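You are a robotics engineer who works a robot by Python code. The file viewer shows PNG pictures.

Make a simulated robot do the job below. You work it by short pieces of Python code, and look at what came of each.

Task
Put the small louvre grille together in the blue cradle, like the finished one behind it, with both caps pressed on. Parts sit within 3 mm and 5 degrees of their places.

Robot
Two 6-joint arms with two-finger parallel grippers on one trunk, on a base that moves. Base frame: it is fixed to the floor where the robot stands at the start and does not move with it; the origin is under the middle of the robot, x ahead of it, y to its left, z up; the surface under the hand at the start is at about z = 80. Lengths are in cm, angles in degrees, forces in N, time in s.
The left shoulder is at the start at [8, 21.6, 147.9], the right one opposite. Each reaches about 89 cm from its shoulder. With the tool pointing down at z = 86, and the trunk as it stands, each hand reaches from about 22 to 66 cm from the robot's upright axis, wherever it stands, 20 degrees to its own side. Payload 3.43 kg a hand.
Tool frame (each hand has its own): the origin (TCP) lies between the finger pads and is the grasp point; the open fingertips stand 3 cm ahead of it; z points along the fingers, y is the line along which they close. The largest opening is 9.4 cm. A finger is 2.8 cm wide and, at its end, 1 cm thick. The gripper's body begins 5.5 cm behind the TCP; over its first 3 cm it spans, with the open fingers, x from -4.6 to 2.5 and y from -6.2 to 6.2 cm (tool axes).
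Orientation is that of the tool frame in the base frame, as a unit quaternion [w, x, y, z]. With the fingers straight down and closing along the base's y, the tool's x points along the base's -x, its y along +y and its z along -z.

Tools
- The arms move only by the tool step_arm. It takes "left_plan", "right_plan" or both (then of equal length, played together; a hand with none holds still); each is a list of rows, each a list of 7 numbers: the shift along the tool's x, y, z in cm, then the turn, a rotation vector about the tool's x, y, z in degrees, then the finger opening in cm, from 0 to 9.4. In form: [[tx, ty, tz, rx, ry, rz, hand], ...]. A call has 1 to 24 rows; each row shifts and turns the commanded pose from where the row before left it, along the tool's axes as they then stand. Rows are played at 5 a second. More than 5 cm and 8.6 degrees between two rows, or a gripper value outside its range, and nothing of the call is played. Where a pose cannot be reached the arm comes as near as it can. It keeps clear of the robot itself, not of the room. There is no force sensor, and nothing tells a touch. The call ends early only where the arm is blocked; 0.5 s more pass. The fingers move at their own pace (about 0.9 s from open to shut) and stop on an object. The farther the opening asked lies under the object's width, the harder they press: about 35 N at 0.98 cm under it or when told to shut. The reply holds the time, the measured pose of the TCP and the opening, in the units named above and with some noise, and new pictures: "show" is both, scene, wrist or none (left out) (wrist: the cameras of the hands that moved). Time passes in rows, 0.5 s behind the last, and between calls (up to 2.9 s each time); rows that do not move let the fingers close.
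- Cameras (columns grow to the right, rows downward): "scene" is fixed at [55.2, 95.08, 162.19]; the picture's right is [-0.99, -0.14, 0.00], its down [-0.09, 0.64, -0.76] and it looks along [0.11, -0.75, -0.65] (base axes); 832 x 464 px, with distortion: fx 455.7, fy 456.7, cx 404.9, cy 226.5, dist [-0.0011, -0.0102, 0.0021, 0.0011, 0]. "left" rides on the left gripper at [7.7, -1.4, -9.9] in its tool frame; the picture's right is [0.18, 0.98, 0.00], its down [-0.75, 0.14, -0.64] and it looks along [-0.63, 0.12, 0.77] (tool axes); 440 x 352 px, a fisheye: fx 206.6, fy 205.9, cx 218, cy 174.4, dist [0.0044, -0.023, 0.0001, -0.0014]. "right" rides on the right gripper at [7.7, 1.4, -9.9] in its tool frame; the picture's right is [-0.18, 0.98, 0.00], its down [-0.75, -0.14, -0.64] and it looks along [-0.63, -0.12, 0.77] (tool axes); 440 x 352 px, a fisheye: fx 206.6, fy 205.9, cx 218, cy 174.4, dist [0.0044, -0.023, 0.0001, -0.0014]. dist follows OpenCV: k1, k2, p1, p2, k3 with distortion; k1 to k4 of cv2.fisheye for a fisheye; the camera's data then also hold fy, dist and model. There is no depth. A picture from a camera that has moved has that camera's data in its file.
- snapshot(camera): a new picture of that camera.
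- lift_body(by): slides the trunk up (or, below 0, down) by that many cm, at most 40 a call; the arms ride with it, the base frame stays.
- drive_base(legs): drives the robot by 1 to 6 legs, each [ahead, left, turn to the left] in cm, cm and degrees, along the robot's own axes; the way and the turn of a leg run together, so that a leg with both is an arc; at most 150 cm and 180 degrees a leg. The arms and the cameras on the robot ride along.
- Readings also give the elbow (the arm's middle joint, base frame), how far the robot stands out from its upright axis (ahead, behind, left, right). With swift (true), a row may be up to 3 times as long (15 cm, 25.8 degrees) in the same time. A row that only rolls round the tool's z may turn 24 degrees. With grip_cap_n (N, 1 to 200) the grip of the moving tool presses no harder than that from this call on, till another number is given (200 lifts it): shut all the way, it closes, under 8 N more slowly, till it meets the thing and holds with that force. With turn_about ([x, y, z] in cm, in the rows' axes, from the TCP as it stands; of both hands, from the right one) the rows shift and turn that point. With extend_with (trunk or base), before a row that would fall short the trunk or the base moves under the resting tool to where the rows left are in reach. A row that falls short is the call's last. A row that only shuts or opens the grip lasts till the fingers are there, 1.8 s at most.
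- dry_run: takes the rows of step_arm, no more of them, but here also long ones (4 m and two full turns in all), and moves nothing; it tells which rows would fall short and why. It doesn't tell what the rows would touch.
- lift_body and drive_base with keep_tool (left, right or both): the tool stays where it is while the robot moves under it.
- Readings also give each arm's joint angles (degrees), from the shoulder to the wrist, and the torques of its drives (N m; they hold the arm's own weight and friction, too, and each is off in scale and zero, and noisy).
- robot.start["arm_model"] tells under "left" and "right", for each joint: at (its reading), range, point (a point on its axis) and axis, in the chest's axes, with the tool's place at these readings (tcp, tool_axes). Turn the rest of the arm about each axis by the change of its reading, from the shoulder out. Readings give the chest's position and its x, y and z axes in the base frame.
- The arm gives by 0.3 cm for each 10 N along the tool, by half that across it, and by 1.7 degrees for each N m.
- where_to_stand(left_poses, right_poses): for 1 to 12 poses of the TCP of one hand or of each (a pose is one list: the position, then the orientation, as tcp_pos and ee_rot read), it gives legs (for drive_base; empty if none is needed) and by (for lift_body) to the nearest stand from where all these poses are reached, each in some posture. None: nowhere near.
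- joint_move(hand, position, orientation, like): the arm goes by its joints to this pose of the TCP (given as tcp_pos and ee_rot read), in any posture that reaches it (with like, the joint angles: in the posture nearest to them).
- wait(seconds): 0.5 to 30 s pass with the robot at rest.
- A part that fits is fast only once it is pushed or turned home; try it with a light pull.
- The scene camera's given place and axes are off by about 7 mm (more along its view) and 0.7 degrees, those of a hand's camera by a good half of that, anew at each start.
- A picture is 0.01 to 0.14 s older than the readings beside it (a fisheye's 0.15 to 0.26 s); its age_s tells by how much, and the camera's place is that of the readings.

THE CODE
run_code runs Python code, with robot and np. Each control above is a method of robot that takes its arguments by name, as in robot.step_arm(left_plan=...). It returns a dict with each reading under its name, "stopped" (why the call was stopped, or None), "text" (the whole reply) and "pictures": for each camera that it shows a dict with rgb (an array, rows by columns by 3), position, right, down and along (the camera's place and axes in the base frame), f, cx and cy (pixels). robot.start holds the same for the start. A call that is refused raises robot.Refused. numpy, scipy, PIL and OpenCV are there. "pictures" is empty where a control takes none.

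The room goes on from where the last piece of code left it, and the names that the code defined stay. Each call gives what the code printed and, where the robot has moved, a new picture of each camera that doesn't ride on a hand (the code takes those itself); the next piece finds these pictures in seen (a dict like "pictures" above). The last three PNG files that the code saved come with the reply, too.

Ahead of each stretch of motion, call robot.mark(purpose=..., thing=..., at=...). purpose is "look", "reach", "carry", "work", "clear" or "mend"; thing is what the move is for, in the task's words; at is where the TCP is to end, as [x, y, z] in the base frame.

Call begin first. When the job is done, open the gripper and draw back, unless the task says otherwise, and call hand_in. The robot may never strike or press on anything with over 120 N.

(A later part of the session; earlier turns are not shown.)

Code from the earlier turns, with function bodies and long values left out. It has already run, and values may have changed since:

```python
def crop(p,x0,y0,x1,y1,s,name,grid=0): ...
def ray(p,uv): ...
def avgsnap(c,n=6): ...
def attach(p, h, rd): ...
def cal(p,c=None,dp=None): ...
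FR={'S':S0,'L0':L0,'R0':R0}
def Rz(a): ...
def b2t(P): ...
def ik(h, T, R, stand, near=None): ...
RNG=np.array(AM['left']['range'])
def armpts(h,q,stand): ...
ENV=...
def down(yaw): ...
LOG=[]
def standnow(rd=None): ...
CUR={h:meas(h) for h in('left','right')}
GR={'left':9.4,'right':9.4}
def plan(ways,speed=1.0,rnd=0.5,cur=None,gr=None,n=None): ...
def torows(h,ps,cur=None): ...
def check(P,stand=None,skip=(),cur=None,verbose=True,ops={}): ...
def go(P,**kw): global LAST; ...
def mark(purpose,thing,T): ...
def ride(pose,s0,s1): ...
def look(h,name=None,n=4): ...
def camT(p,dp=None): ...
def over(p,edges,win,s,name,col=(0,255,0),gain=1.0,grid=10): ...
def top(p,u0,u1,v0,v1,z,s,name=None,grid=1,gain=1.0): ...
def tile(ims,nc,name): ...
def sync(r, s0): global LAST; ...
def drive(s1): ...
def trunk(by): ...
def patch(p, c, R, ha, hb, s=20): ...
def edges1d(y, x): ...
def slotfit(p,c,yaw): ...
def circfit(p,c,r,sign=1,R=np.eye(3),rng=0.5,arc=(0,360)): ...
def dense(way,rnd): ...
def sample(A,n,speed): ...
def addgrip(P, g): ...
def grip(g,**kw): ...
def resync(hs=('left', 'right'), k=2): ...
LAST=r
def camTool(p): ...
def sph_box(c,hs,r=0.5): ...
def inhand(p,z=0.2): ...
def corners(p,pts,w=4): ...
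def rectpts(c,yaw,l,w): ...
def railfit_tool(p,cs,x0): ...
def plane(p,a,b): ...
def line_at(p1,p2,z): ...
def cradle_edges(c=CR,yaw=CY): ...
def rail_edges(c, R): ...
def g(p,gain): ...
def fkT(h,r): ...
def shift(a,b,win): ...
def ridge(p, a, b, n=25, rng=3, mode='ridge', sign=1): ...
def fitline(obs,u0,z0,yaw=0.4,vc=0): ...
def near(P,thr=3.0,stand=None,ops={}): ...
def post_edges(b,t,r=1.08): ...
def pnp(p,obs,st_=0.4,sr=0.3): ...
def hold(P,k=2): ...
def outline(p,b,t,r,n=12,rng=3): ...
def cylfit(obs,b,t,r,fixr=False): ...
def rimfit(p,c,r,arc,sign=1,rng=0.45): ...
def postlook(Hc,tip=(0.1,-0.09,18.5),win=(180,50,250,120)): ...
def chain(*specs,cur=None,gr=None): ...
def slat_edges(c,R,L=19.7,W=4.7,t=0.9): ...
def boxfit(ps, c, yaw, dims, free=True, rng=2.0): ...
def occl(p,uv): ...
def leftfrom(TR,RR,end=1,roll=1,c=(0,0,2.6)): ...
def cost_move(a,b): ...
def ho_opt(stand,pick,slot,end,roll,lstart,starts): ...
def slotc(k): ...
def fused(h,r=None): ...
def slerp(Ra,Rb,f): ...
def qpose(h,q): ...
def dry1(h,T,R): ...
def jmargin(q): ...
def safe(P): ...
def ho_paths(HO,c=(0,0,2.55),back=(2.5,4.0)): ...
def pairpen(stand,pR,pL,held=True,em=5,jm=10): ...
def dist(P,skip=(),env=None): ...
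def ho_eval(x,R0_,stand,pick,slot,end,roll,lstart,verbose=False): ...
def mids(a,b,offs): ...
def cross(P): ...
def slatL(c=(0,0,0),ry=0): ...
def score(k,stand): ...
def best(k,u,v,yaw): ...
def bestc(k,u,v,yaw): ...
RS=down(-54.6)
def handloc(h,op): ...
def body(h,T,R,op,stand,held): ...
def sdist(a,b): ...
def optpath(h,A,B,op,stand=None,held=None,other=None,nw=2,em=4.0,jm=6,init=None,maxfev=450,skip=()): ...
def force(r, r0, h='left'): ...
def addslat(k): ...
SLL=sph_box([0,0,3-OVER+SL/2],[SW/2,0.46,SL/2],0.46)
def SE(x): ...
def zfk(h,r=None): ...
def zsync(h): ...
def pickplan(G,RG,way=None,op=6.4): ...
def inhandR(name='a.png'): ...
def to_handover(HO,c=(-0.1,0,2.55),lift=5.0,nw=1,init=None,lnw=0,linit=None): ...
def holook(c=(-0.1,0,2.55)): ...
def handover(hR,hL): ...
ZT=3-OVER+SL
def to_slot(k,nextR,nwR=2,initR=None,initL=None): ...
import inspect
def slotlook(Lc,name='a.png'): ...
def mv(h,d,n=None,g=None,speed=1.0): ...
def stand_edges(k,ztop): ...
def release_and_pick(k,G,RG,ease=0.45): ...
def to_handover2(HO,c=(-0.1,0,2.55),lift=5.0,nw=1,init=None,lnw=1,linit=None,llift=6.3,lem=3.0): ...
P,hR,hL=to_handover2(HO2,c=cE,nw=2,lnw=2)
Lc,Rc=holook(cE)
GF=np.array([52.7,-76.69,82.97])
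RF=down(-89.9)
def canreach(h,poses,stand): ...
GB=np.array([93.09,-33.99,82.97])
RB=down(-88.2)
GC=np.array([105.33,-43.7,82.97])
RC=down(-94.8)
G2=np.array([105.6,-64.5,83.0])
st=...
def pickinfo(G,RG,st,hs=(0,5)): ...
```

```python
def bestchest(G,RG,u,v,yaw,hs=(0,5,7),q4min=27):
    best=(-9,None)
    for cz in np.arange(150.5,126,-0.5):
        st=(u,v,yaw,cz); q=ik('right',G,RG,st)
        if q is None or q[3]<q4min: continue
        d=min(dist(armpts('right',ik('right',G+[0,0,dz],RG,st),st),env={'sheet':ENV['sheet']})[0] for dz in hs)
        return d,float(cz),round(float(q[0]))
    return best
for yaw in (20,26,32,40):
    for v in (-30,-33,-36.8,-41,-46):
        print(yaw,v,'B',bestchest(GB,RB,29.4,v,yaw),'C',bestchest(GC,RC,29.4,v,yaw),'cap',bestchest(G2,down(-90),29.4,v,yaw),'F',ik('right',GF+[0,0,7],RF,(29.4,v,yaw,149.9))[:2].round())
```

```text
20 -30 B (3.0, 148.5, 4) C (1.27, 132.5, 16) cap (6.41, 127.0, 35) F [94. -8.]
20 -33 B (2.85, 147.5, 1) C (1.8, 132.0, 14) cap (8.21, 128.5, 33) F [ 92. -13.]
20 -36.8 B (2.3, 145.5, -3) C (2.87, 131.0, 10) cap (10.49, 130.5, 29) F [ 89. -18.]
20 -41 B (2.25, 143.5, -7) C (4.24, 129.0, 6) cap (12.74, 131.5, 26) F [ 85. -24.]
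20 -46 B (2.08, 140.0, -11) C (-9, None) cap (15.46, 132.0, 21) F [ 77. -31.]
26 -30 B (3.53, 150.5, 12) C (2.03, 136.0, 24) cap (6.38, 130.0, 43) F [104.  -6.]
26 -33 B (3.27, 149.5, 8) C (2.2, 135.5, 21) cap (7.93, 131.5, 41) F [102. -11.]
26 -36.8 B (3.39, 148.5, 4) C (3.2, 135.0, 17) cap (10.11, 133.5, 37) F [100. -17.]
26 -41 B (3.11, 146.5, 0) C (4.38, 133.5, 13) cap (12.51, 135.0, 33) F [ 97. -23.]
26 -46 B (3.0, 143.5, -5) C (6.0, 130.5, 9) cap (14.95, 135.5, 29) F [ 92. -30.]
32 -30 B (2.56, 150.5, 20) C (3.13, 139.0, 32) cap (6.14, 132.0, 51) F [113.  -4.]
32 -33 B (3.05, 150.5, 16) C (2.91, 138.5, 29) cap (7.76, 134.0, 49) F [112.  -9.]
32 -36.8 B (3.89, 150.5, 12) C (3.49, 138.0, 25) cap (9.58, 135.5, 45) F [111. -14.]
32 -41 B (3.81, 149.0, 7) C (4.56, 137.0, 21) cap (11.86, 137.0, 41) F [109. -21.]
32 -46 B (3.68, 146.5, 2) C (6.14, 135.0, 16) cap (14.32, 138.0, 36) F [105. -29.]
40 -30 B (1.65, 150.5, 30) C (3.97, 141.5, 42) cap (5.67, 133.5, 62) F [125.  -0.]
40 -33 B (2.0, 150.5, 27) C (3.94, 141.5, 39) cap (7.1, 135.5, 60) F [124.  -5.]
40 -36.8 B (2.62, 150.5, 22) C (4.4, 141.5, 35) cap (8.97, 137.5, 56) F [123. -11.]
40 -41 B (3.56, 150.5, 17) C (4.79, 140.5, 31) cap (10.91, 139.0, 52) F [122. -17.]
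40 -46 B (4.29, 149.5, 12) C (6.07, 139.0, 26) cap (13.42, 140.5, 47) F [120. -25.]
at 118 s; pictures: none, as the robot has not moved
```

```python
import linecache,re
ks=[k for k in linecache.cache if re.match(r'code\d+',k)]
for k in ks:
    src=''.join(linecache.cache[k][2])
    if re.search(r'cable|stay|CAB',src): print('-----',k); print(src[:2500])
print({k:LAST[k] for k in LAST if 'stand' in k or 'base' in k})
crop(seen['scene'],440,0,680,380,3,'a.png',20)
```

```text
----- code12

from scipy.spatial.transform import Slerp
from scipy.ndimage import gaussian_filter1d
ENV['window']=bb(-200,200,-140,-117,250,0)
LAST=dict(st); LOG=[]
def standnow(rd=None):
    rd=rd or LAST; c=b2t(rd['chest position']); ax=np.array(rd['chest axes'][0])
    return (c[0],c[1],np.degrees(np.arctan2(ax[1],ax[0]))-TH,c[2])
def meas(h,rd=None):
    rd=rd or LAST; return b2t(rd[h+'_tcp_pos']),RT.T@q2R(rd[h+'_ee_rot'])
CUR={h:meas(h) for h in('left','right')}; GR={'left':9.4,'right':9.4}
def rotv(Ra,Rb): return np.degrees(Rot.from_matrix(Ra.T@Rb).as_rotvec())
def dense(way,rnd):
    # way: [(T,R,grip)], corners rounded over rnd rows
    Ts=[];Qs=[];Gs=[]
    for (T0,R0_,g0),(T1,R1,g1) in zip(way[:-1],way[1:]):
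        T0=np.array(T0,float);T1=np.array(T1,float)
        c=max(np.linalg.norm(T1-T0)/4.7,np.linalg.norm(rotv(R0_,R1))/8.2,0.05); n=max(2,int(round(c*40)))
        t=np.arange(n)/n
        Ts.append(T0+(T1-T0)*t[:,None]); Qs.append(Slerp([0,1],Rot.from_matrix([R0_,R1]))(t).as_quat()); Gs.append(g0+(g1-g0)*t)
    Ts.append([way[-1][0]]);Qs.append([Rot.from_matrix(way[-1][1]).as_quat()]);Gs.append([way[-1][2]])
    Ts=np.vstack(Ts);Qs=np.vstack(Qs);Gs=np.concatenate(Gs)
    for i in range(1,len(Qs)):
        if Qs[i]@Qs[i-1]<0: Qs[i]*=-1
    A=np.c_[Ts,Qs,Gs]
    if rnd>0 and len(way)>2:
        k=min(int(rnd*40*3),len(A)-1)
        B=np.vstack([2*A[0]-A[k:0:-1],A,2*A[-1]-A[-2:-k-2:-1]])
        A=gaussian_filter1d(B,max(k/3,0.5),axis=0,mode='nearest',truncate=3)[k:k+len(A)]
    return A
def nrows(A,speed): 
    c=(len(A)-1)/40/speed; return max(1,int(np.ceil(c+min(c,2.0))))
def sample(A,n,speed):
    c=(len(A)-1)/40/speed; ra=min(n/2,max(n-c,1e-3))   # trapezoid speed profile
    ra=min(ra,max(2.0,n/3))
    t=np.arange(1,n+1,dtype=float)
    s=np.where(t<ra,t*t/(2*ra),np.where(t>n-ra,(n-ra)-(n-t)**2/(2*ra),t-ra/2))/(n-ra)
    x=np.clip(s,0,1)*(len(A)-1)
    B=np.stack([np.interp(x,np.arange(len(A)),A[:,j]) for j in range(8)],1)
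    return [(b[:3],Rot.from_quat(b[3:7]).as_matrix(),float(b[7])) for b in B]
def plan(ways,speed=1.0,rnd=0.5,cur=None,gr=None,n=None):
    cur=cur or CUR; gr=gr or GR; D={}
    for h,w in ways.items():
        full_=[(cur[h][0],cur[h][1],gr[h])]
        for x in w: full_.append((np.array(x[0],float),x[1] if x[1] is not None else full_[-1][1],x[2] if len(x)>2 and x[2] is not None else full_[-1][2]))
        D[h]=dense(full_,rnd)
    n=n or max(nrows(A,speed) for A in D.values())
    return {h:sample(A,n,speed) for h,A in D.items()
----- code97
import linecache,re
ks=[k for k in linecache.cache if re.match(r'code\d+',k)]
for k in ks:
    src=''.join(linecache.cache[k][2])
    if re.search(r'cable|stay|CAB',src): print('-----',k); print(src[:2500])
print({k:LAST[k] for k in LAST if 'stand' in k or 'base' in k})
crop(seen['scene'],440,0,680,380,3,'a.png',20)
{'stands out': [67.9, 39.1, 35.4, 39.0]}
at 118 s; pictures: a.png
```

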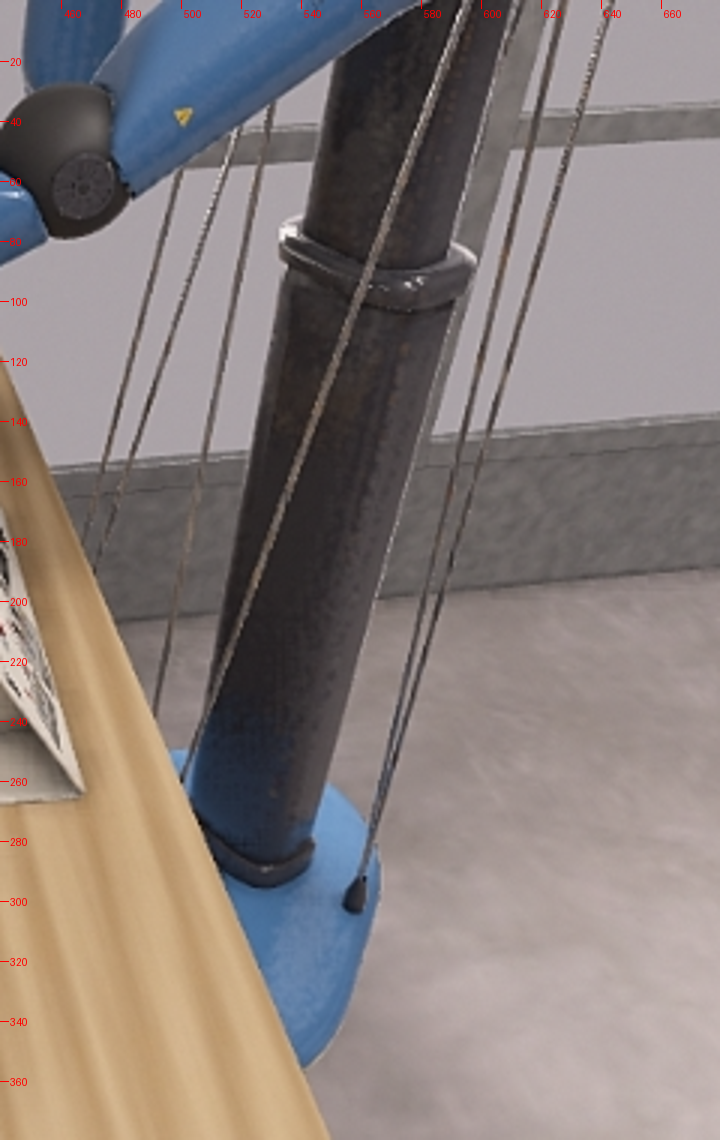

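```python
print({k:(v['cam'] if 'cam' in v else None) for k,v in FR.items()})
sc=[(i,np.round(standnow(r),1)) for i,(r,c) in enumerate(LOG) if r.get('pictures') and 'scene' in r['pictures']]
print(sc); print(standnow(st) if isinstance(st,dict) else 'st overwritten', standnow(robot.start))
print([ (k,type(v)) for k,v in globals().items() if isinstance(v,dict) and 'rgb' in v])
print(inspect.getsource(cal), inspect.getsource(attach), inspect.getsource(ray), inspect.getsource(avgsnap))
```

```text
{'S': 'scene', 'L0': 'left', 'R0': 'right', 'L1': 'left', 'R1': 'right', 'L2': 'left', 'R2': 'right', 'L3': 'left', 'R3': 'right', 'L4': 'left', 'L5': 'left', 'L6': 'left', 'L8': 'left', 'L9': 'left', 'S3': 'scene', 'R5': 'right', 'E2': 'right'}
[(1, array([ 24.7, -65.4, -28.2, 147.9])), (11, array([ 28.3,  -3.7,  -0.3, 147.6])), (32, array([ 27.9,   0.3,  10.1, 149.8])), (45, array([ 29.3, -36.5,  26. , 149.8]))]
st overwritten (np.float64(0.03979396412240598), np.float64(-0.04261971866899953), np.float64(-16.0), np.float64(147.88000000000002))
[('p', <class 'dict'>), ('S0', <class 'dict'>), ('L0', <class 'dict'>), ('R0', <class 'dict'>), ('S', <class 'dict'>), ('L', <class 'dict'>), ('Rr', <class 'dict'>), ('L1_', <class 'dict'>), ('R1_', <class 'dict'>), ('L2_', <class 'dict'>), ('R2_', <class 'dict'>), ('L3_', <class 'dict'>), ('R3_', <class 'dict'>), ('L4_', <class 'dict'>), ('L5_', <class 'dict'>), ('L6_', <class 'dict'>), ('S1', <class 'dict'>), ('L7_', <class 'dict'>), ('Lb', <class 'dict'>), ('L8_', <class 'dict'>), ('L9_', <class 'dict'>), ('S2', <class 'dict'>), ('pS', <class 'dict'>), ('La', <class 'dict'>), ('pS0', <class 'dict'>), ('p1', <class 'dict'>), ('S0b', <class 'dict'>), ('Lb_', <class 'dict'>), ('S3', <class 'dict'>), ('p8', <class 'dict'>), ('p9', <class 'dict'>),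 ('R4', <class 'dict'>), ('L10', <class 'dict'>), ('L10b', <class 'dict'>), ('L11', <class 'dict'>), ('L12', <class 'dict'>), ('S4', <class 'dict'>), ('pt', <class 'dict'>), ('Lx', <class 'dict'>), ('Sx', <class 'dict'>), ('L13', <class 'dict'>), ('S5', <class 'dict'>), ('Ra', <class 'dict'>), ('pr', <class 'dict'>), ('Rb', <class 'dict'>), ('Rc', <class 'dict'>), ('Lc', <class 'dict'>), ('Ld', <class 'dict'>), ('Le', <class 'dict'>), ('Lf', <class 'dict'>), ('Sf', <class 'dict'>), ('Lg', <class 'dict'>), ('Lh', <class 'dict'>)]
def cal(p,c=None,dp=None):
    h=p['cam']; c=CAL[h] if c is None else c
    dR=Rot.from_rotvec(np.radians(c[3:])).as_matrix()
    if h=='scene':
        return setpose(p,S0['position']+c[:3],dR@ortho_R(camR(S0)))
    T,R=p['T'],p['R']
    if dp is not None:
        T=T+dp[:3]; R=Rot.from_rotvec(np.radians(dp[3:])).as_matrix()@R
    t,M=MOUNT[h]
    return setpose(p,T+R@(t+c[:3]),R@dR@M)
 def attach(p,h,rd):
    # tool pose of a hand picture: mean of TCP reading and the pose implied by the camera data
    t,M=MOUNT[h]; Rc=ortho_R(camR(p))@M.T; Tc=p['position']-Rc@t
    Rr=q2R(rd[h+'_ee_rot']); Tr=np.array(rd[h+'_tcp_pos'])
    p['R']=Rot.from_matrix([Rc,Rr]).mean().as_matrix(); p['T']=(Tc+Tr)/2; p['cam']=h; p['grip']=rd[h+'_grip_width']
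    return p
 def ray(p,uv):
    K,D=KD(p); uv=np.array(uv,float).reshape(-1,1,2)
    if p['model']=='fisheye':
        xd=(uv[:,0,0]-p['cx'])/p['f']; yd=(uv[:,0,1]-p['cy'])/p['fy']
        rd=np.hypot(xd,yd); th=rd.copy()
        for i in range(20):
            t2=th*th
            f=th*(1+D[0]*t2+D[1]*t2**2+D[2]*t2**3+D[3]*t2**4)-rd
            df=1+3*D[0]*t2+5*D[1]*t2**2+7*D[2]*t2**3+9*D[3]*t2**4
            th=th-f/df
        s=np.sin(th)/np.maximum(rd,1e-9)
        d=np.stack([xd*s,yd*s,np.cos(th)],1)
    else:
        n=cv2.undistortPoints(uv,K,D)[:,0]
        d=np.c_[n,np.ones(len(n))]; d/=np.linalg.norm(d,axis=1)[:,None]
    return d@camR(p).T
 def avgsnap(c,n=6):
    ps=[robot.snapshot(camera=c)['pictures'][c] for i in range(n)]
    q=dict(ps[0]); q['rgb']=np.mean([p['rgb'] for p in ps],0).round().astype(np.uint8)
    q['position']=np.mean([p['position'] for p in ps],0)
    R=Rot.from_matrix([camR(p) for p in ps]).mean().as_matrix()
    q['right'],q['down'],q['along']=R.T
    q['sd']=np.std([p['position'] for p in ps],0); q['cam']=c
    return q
at 118 s; pictures: none, as the robot has not moved
```

```python
SP=[]
for i in (1,11,32,45):
    p=dict(LOG[i][0]['pictures']['scene']); p['cam']='scene'; SP.append((camT(p),standnow(LOG[i][0])))
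p=dict(robot.start['pictures']['scene']); p['cam']='scene'; SP.append((camT(p),standnow(robot.start)))
ims=[crop(p,440,0,832,464,2,'t.png',20) for p,s in SP]
tile(ims[:2],2,'a.png'); tile([ims[2],ims[4]],2,'b.png')
```

```text
at 118 s; pictures: t.png, a.png, b.png
```

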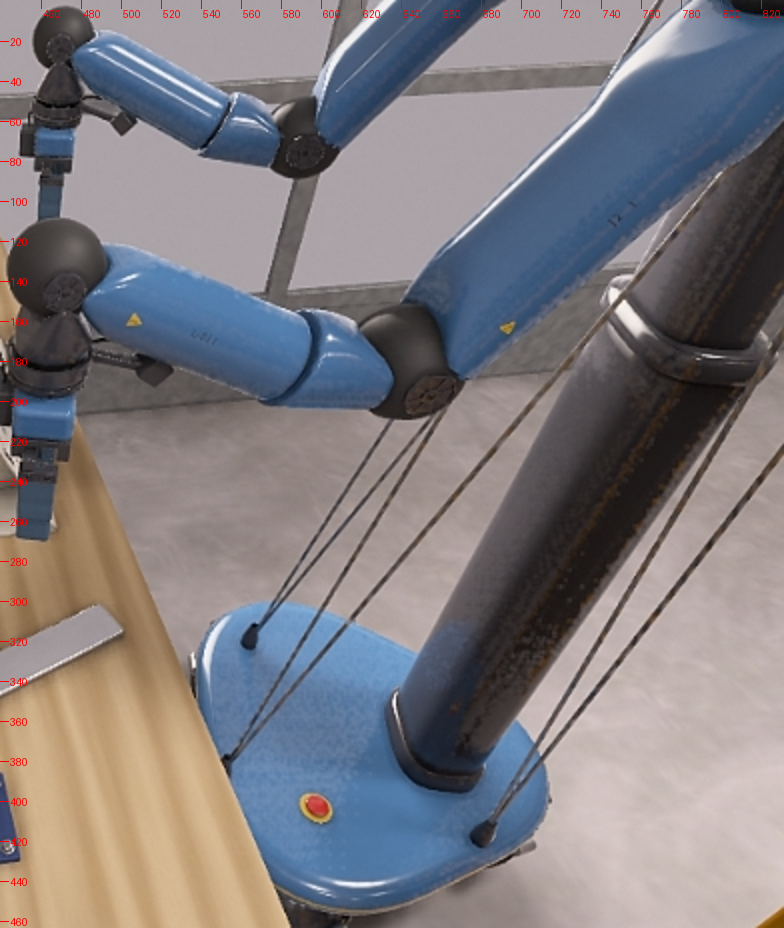

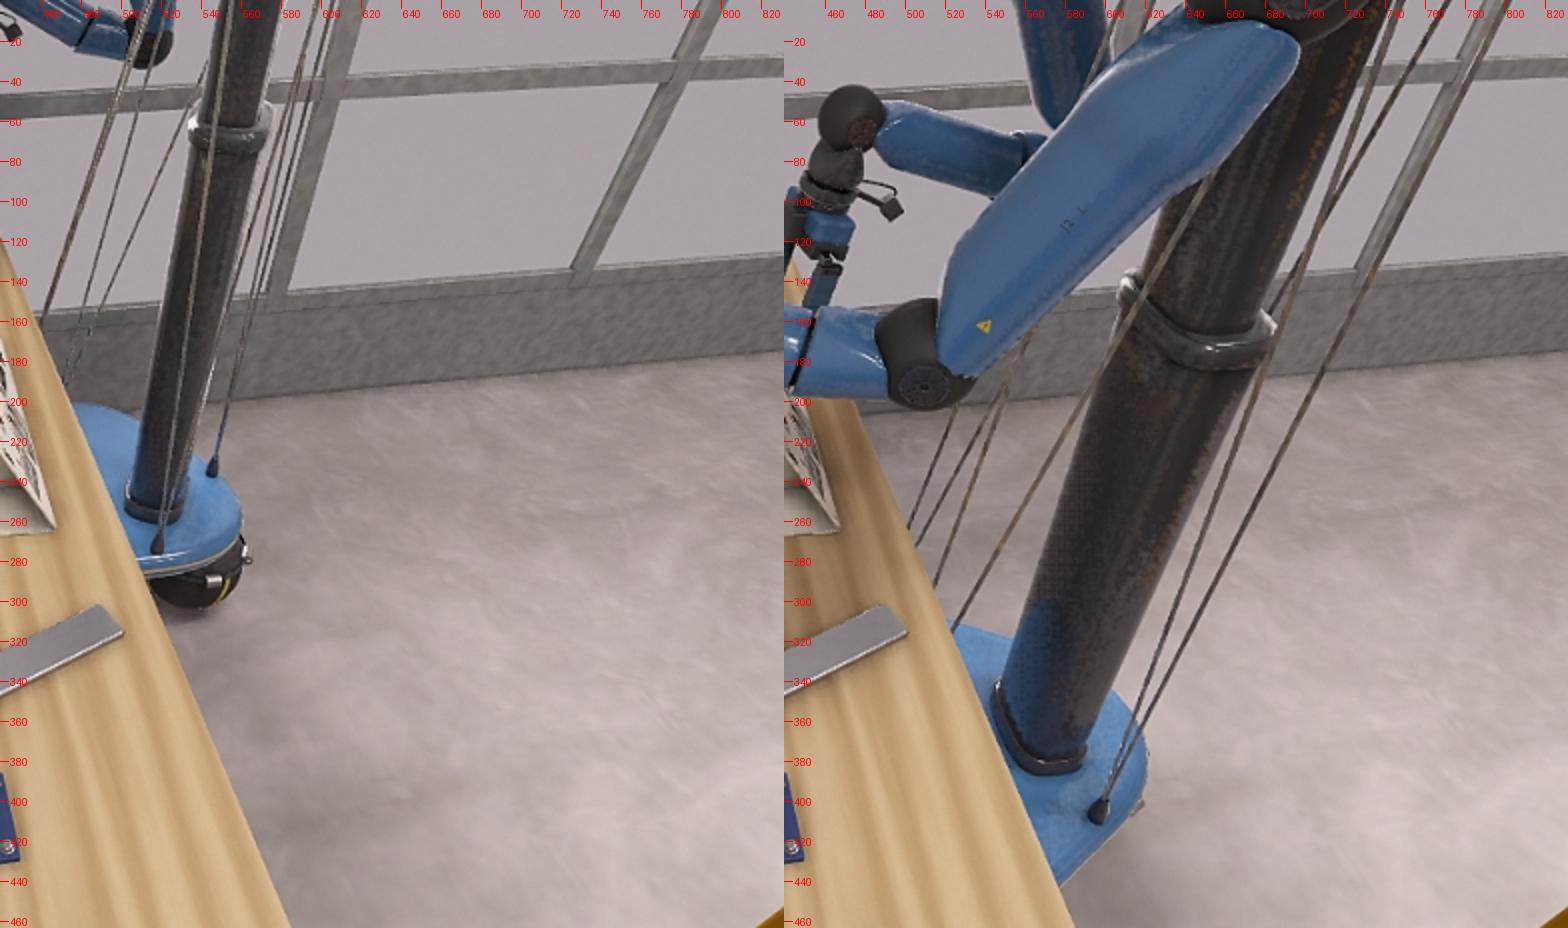

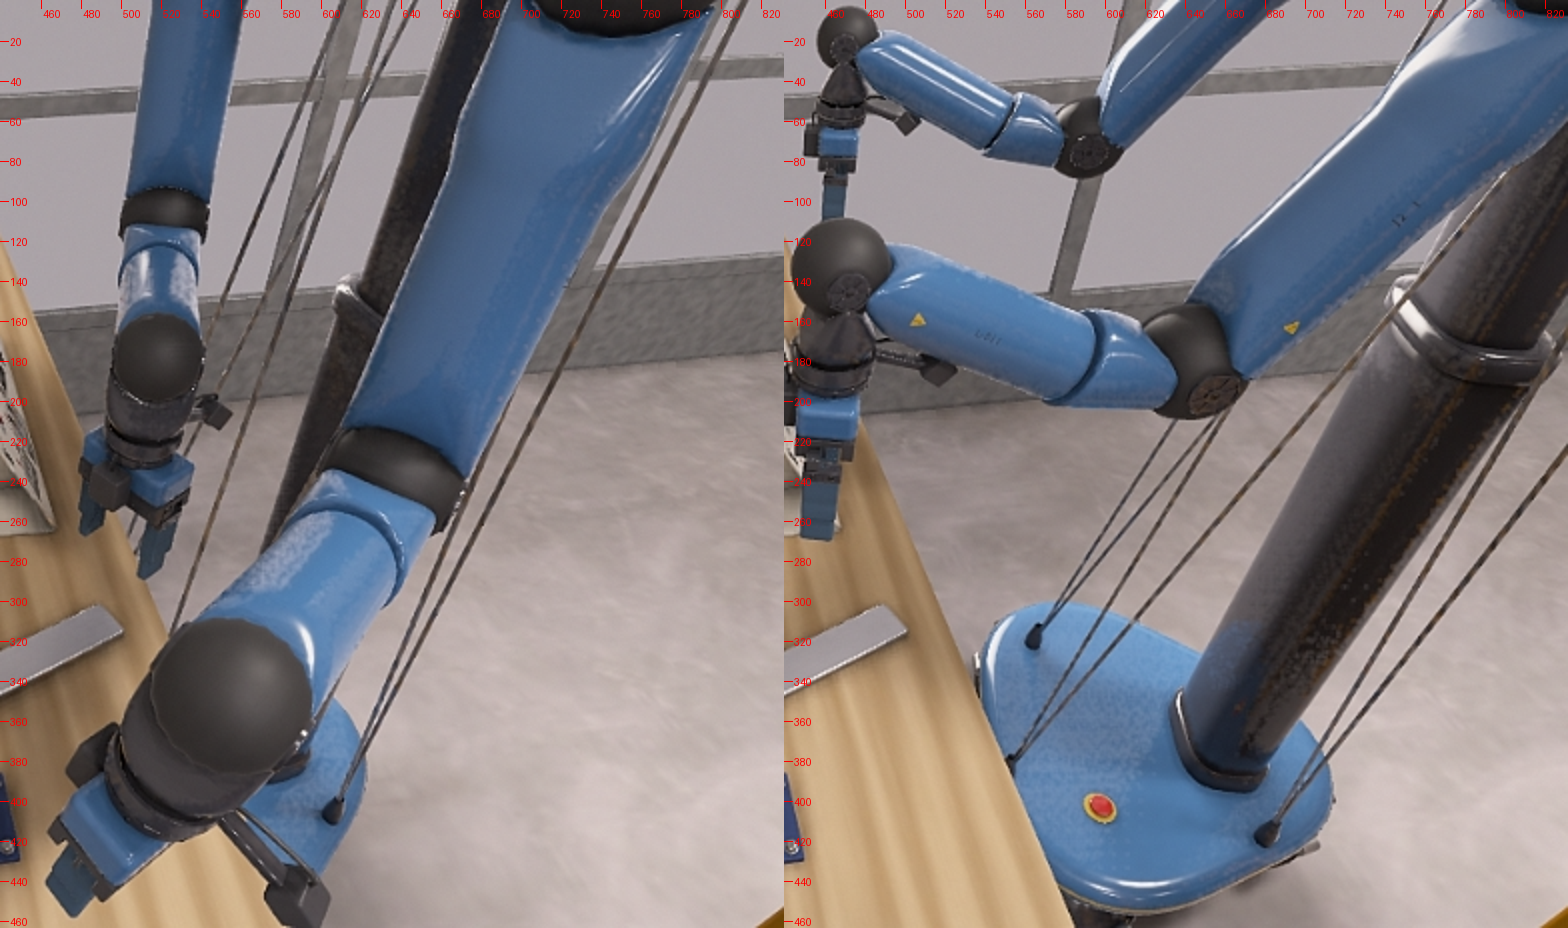

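```python
pn=dict(seen['scene']); pn['cam']='scene'; SP.append((camT(pn),standnow()))
obsC={'a':{4:((567,311),(635,210)),1:((502,264),(526,203)),5:((468,178),(500.7,56.7))},
'b':{4:((567,311),(654,210)),1:((508,272),(551,193)),5:((471,190),(520,43))},
'c':{4:((556,378),(660,206)),1:((515,293),(563,168)),5:((491.7,240),(531,35))},
'd':{4:((556,378),(800,88)),1:((524,315),(654,89)),5:((500.7,260),(595,0))}}
CAB={}
for k,o in obsC.items():
    N=[];D=[]
    for i,uv in o.items():
        p,s=SP[i]; d=ray(p,uv); n=np.cross(d[0],d[1]); n/=np.linalg.norm(n)
        N.append(Rz(-s[2])@n); D.append(n@(p['position']-np.array([s[0],s[1],0])))
    N=np.array(N);D=np.array(D); out=[]
    for z in (25,74,80):
        x,res,_,_=np.linalg.lstsq(N[:,:2],D-N[:,2]*z,rcond=None); out.append((x.round(1).tolist(),np.sqrt(res).round(2).tolist()))
    CAB[k]=np.array(out[1][0]); print(k,out)
for yaw in (-28,0,10,26,32,36,40,45): print(yaw,max((Rz(yaw)[:2,:2]@c)[0] for c in CAB.values()).round(1))
```

```text
a [([14.7, -17.2], [1.16]), ([7.9, -14.4], [0.22]), ([7.1, -14.0], [0.11])]
b [([16.1, -15.8], [1.46]), ([2.4, -16.0], [0.6]), ([0.7, -16.1], [0.5])]
c [([22.9, 12.2], [0.19]), ([13.3, 5.5], [0.16]), ([12.2, 4.6], [0.2])]
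d [([23.6, 12.1], [0.16]), ([12.2, 11.5], [0.21]), ([10.8, 11.4], [0.22])]
-28 16.2
0 13.3
10 12.1
26 13.4
32 14.3
36 14.9
40 15.3
45 15.8
at 118 s; pictures: none, as the robot has not moved
```

```python
S_F=(29.3,-29.5,25.0,standnow()[3]); s0=standnow()
for st_ in [(29.3,-30.7,24.3,S_F[3]),(29.3,-28.5,25.8,S_F[3])]:
    print(canreach('right',[ride((np.array([75,-65,100.]),down(-60)),s0,st_),(GF+[0,0,7],RF),(GF,RF)],st_)[0], ik('right',GF,RF,st_).round())
TS=slotc(2)+[0,0,84.63+0.85+ZT]
preLd=ride((TS+[0.3,-1.0,1.8],RS),S_F,s0); preRd=ride((GF+[0,0,8.5],RF),S_F,s0)
print(preLd[0],preRd[0],ENV['red'])
A=(CUR['right'][0]-3*CUR['right'][1][:,2],CUR['right'][1])
wL=optpath('left',CUR['left'],preLd,1.4,held=SLL,nw=2,em=2.8)
wR=optpath('right',A,preRd,6.4,nw=2,em=3.5,init=[[4,-3,2],[4,-5,2]])
PL=plan({'left':wL},rnd=0.3); PR=plan({'right':[A]+wR},rnd=0.35)
l=[CUR['left']+(0,)]*2+PL['left']; r_=PR['right']; n=max(len(l),len(r_))
P={'left':l+[l[-1]]*(n-len(l)),'right':r_+[r_[-1]]*(n-len(r_))}
c_=check(P); near(P,3); cr=cross(P); print([ik('right',p[0],p[1],s0)[:2].round().tolist() for p in P['right']]); safe(P)
# the ride
for f in (0.33,0.66,1.0):
    s=tuple(np.array(s0)+(np.array(S_F)-np.array(s0))*f); c={'left':ride(preLd,s0,s),'right':ride(preRd,s0,s)}
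    check({h:[c[h]+(GR[h],)] for h in c},stand=s,cur=c)
```

```text
True [101.  -6.   0.  84.   0. -78.  14.]
True [104.  -2.   0.  80.   0. -78.  12.]
[ 81.84  -4.58 104.88] [ 53.56 -83.59  91.47] (array([ 55.35, -91.5 ,  81.  ]), array([1.15, 4.5 , 1.  ]), array([[1., 0., 0.],
       [0., 1., 0.],
       [0., 0., 1.]]))
left path cost 7.3 (straight 6.6) [[89.0, -21.0, 106.0], [88.0, -12.0, 106.0]]
right path cost 13.2 (straight 12.2) [[75.0, -53.0, 101.0], [65.0, -69.0, 98.0]]
left joint (12.3, 'j4', 4) arm (11.45, 'sheet', 10) hand (3.61, 'postR', 5) held (2.58, 'rail', 10) dq 10 q [ -16.   35.    0.   67.   -0. -102.  -63.]
right joint (4.8, 'j1', 14) arm (5.81, 'sheet', 0) hand (3.6, 'wpins', 10) held (99,) dq 10 q [102.  -6.   0. 100.   0. -94.  13.]
rows 15 between arms 4.3
left near {('held', 'postR'): (2.81, 4), ('held', 'rail'): (2.58, 10)}
right near {}
held part to other hand [1.1, 3.2, 6.6, 12.1, 19.6, 28.3, 37.6, 46.4, 52.2, 52.9, 52.6, 52.6, 53.0, 53.6, 53.9]
[[21.0, -4.0], [25.0, -6.0], [30.0, -10.0], [37.0, -12.0], [43.0, -14.0], [50.0, -15.0], [58.0, -16.0], [65.0, -16.0], [72.0, -15.0], [78.0, -14.0], [85.0, -13.0], [91.0, -11.0], [97.0, -9.0], [101.0, -7.0], [102.0, -6.0]]
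Traceback (most recent call last):
  File "code101", line 13, in <module>
    c_=check(P); near(P,3); cr=cross(P); print([ik('right',p[0],p[1],s0)[:2].round().tolist() for p in P['right']]); safe(P)
                                                                                                                     ~~~~^^^
  File "code59", line 9, in safe
    if not t.startswith('every row'): raise RuntimeError(t[:500])
                                      ^^^^^^^^^^^^^^^^^^^^^^^^^^^
RuntimeError: right hand would fall short: row 5, 6, 7, 8, 9, 10, 11, 12, 13, 14, 15 (row 5: the arm would meet the robot's body; short by 0.3 cm and 0.0 degrees; another posture of the arm reaches the last pose; with extend_with the robot looks for a place from which the rows are in reach)
at 118 s; pictures: scene
```

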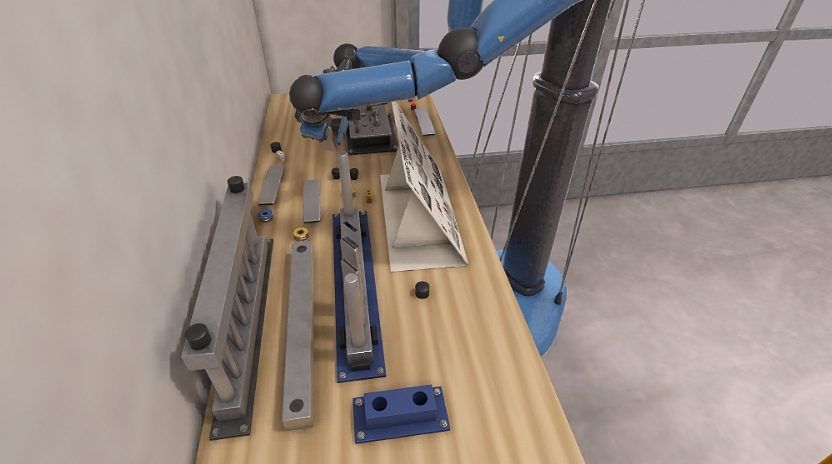

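```python
def jmargin(q):
    m=np.minimum(q-RNG[:,0],RNG[:,1]-q); m[2]=99; m[3]=min(q[3]-22,147-q[3]); m[0]=min(m[0],q[0]+58); m[1]=min(m[1],q[1]+np.clip(22-(q[0]-24)*0.8,12.5,22)); return m.min()
wR=optpath('right',A,preRd,6.4,nw=2,em=3.5,init=[[8,-3,2],[7,-7,3]],maxfev=700)
PR=plan({'right':[A]+wR},rnd=0.35)
l=[CUR['left']+(0,)]*2+PL['left']; r_=PR['right']; n=max(len(l),len(r_))
P={'left':l+[l[-1]]*(n-len(l)),'right':r_+[r_[-1]]*(n-len(r_))}
c_=check(P); near(P,3); cr=cross(P); print([ik('right',p[0],p[1],s0)[:2].round().tolist() for p in P['right']]); safe(P)
for f in (0.33,0.66,1.0):
    s=tuple(np.array(s0)+(np.array(S_F)-np.array(s0))*f); c={'left':ride(preLd,s0,s),'right':ride(preRd,s0,s)}
    check({h:[c[h]+(GR[h],)] for h in c},stand=s,cur=c)
```

```text
right path cost 14.4 (straight 12.2) [[82.0, -56.0, 101.0], [69.0, -77.0, 98.0]]
left joint (12.3, 'j4', 4) arm (11.45, 'sheet', 10) hand (3.61, 'postR', 5) held (2.58, 'rail', 10) dq 10 q [ -16.   35.    0.   67.   -0. -102.  -63.]
right joint (4.8, 'j1', 15) arm (5.78, 'sheet', 0) hand (3.54, 'wpins', 11) held (99,) dq 9 q [102.  -6.   0. 100.   0. -94.  13.]
rows 16 between arms 4.3
left near {('held', 'postR'): (2.81, 4), ('held', 'rail'): (2.58, 10)}
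right near {}
held part to other hand [1.1, 3.3, 6.9, 12.4, 20.0, 28.9, 38.2, 47.5, 53.4, 54.0, 54.3, 54.1, 53.9, 53.7, 53.8, 53.9]
[[21.0, -4.0], [25.0, -6.0], [32.0, -6.0], [39.0, -6.0], [46.0, -5.0], [53.0, -4.0], [58.0, -4.0], [63.0, -4.0], [68.0, -4.0], [72.0, -4.0], [77.0, -4.0], [83.0, -5.0], [90.0, -6.0], [96.0, -6.0], [101.0, -6.0], [102.0, -6.0]]
left joint (12.9, 'j6', 0) arm (11.42, 'sheet', 0) hand (7.76, 'slat1', 0) held (2.58, 'rail', 0) dq 0 q [ -16.   35.    0.   67.   -0. -102.  -63.]
right joint (4.8, 'j1', 0) arm (18.09, 'sheet', 0) hand (8.0, 'red', 0) held (99,) dq 0 q [102.  -6.   0. 100.   0. -94.  13.]
rows 1 between arms 30.3
left joint (12.9, 'j6', 0) arm (11.39, 'sheet', 0) hand (5.71, 'slat1', 0) held (2.58, 'rail', 0) dq 0 q [ -16.   35.    0.   67.   -0. -102.  -63.]
right joint (4.8, 'j1', 0) arm (17.67, 'sheet', 0) hand (8.57, 'table', 0) held (99,) dq 0 q [102.  -6.   0. 100.   0. -94.  13.]
rows 1 between arms 30.3
left joint (12.9, 'j6', 0) arm (11.4, 'sheet', 0) hand (3.66, 'slat1', 0) held (2.58, 'rail', 0) dq 0 q [ -16.   35.    0.   67.   -0. -102.  -63.]
right joint (4.8, 'j1', 0) arm (17.36, 'sheet', 0) hand (8.57, 'table', 0) held (99,) dq 0 q [102.  -6.   0. 100.   0. -94.  13.]
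rows 1 between arms 30.3
at 118 s; pictures: scene
```

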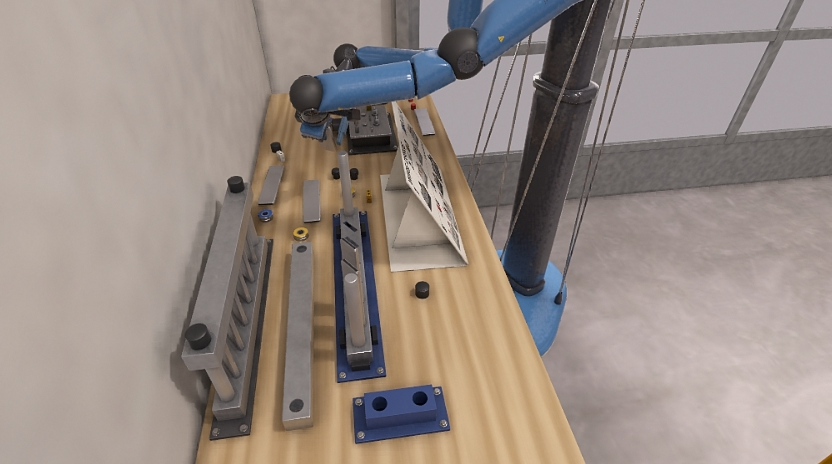

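```python
Lc=look('left',None,3); over(camTool(Lc),slatL(),(170,50,260,230),5,'a.png')
```

```text
left cam-derived minus reading [ 0.11  0.03 -0.01]
at 118 s; pictures: a.png
```

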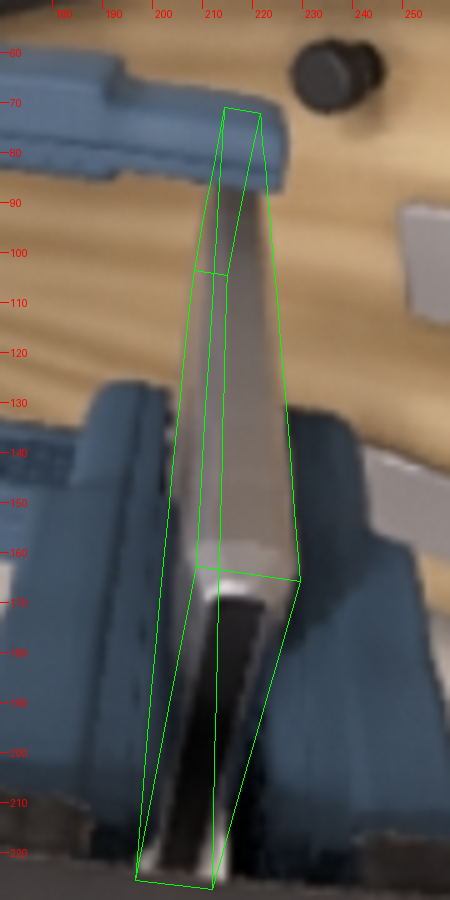

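```python
mark('carry','slat',TS); r=go(P); assert not r['stopped']
r=drive(S_F); print(r['stopped'])
Lc=look('left',None,4); Rc=look('right','F1',4)
print(b2t(Lc['T']),CUR['left'][0],b2t(Rc['T']),CUR['right'][0])
E=rail_edges(np.r_[slotc(2.5)[:2],84.63],Rz(0.4))
a=over(camT(Lc),E+stand_edges(0,100.6)+stand_edges(1,100.6),(110,0,330,200),4,'t.png'); b=over(camT(Rc),SE([GF[0],GF[1],-89.9]),(110,0,330,200),4,'t.png'); tile([a,b],2,'a.png')
```

```text
t 122.1 stopped None stand [ 29.31 -36.81  26.02 149.94]
  left [ 81.81  -4.68 105.04] err [-0.03 -0.1   0.16] [0.13 0.19 0.02] grip 1.36 q [-16.4, 34.9, 0.0, 67.6, 0.0, -102.6, -63.1] tq [0.06, 19.37, -0.78, 6.78, 0.04, 0.1, 0.09]
  right [ 53.27 -83.52  91.48] err [-0.29  0.07  0.01] [ 0.02  0.16 -0.2 ] grip 6.43 q [102.5, -6.2, 0.0, 100.4, -0.1, -94.2, 12.5] tq [-0.24, 5.65, 0.19, 6.8, 0.14, 0.01, -0.08]
t 123.7 stopped None stand [ 29.36 -28.66  25.05 149.92]
  left [ 82.32   2.38 104.81] err [-0.11 -0.3  -0.05] [-0.35  0.1   0.01] grip 1.36 q [-16.4, 34.9, 0.0, 67.6, 0.0, -102.6, -63.2] tq [-0.91, 19.63, -1.27, 6.96, 0.14, 0.11, 0.04]
  right [ 52.6  -76.06  91.8 ] err [-0.22 -0.22  0.35] [-0.23  0.11 -0.06] grip 6.43 q [102.5, -6.2, 0.0, 100.3, -0.1, -94.2, 12.6] tq [-0.59, 5.37, 0.11, 7.17, 0.01, 0.17, -0.04]
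None
left cam-derived minus reading [ 0.07 -0.1  -0.  ]
right cam-derived minus reading [ 0.12  0.05 -0.04]
[ 82.35   2.33 104.81] [ 82.43   2.68 104.86] [ 52.67 -76.03  91.78] [ 52.82 -75.84  91.45]
at 124 s; pictures: scene, t.png, a.png
```

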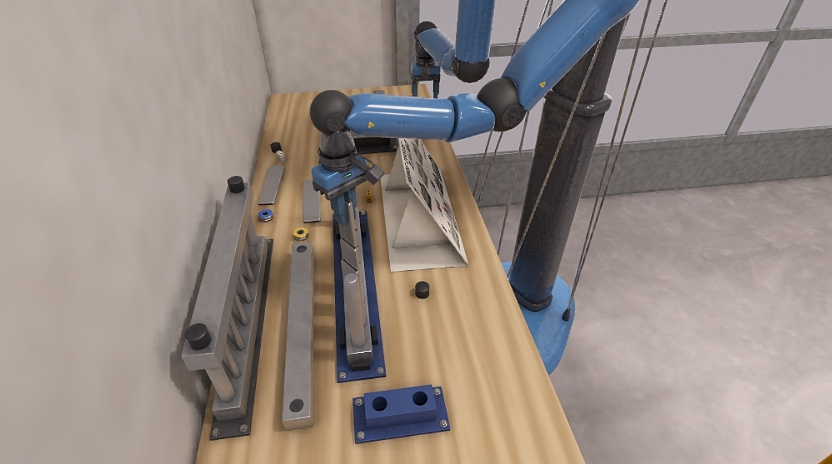

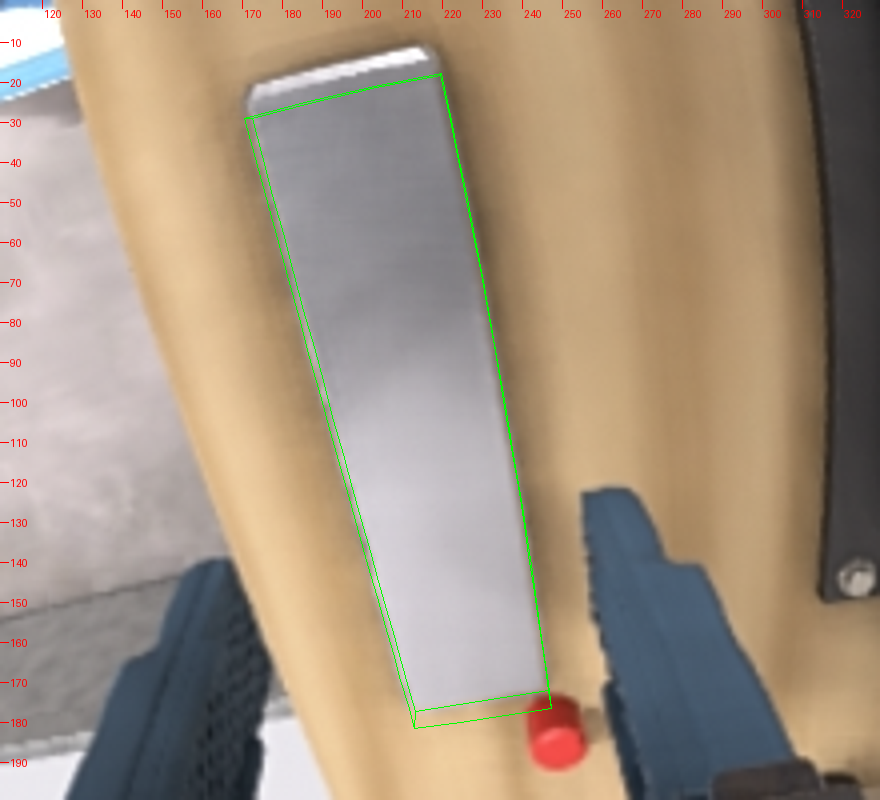

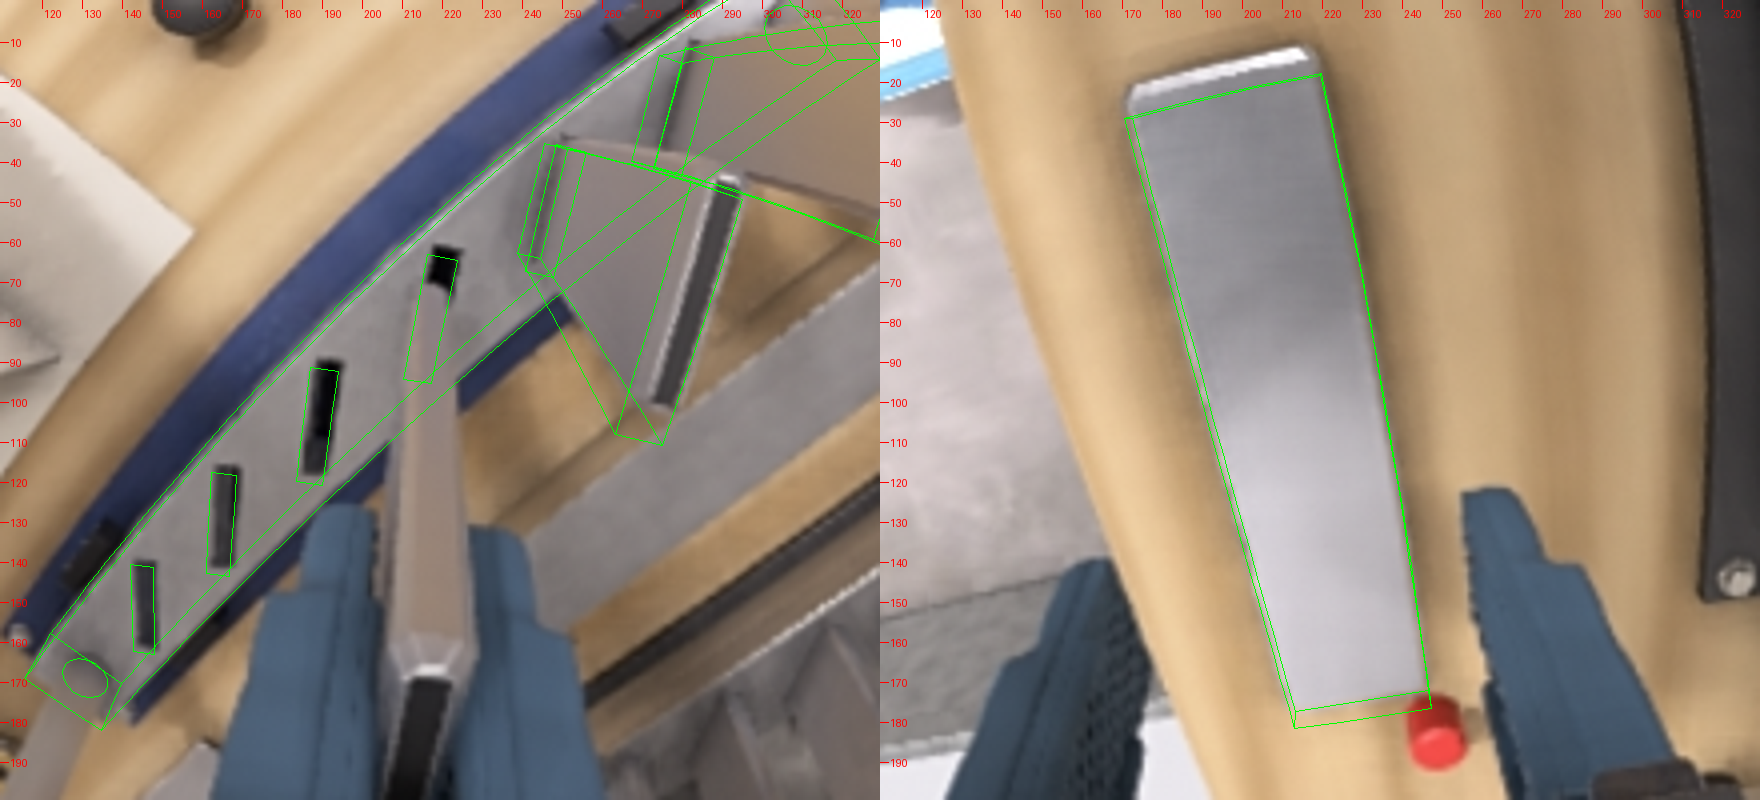

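```python
P=plan({'left':[(TS,RS)],'right':[(GF+[0,0.1,6],RF)]},n=3); safe(P)
r=go(hold(P,2)); r0=r
Lc=look('left',None,4); Rc=look('right','F2',4); print(b2t(Lc['T'])-TS,b2t(Rc['T'])-CUR['right'][0])
slotlook(Lc,'a.png')
a=over(camT(Lc),E+stand_edges(0,100.6)+stand_edges(1,100.6),(110,0,330,200),4,'t.png'); b=over(camT(Rc),SE([GF[0],GF[1],-89.9]),(110,0,330,200),4,'t.png'); tile([a,b],2,'b.png')
```

```text
t 125.3 stopped None stand [ 29.41 -29.39  25.05 149.85]
  left [ 82.02   2.06 103.05] err [-0.06 -0.74 -0.03] [0.07 0.09 0.06] grip 1.36 q [-16.2, 34.0, 0.0, 65.7, 0.0, -99.9, -63.4] tq [0.14, 19.1, -1.22, 6.76, -0.07, 0.07, 0.04]
  right [ 52.42 -77.17  88.96] err [-0.28 -0.58 -0.01] [ 0.02  0.16 -0.09] grip 6.43 q [103.0, -4.8, 0.0, 94.5, -0.1, -89.7, 12.1] tq [-0.38, 5.08, 0.08, 7.17, 0.11, 0.05, -0.06]
left cam-derived minus reading [ 0.03 -0.05  0.02]
right cam-derived minus reading [0.11 0.2  0.25]
[-0.05 -0.76 -0.02] [-0.22 -0.48  0.11]
at 125 s; pictures: scene, a.png, t.png, b.png
```

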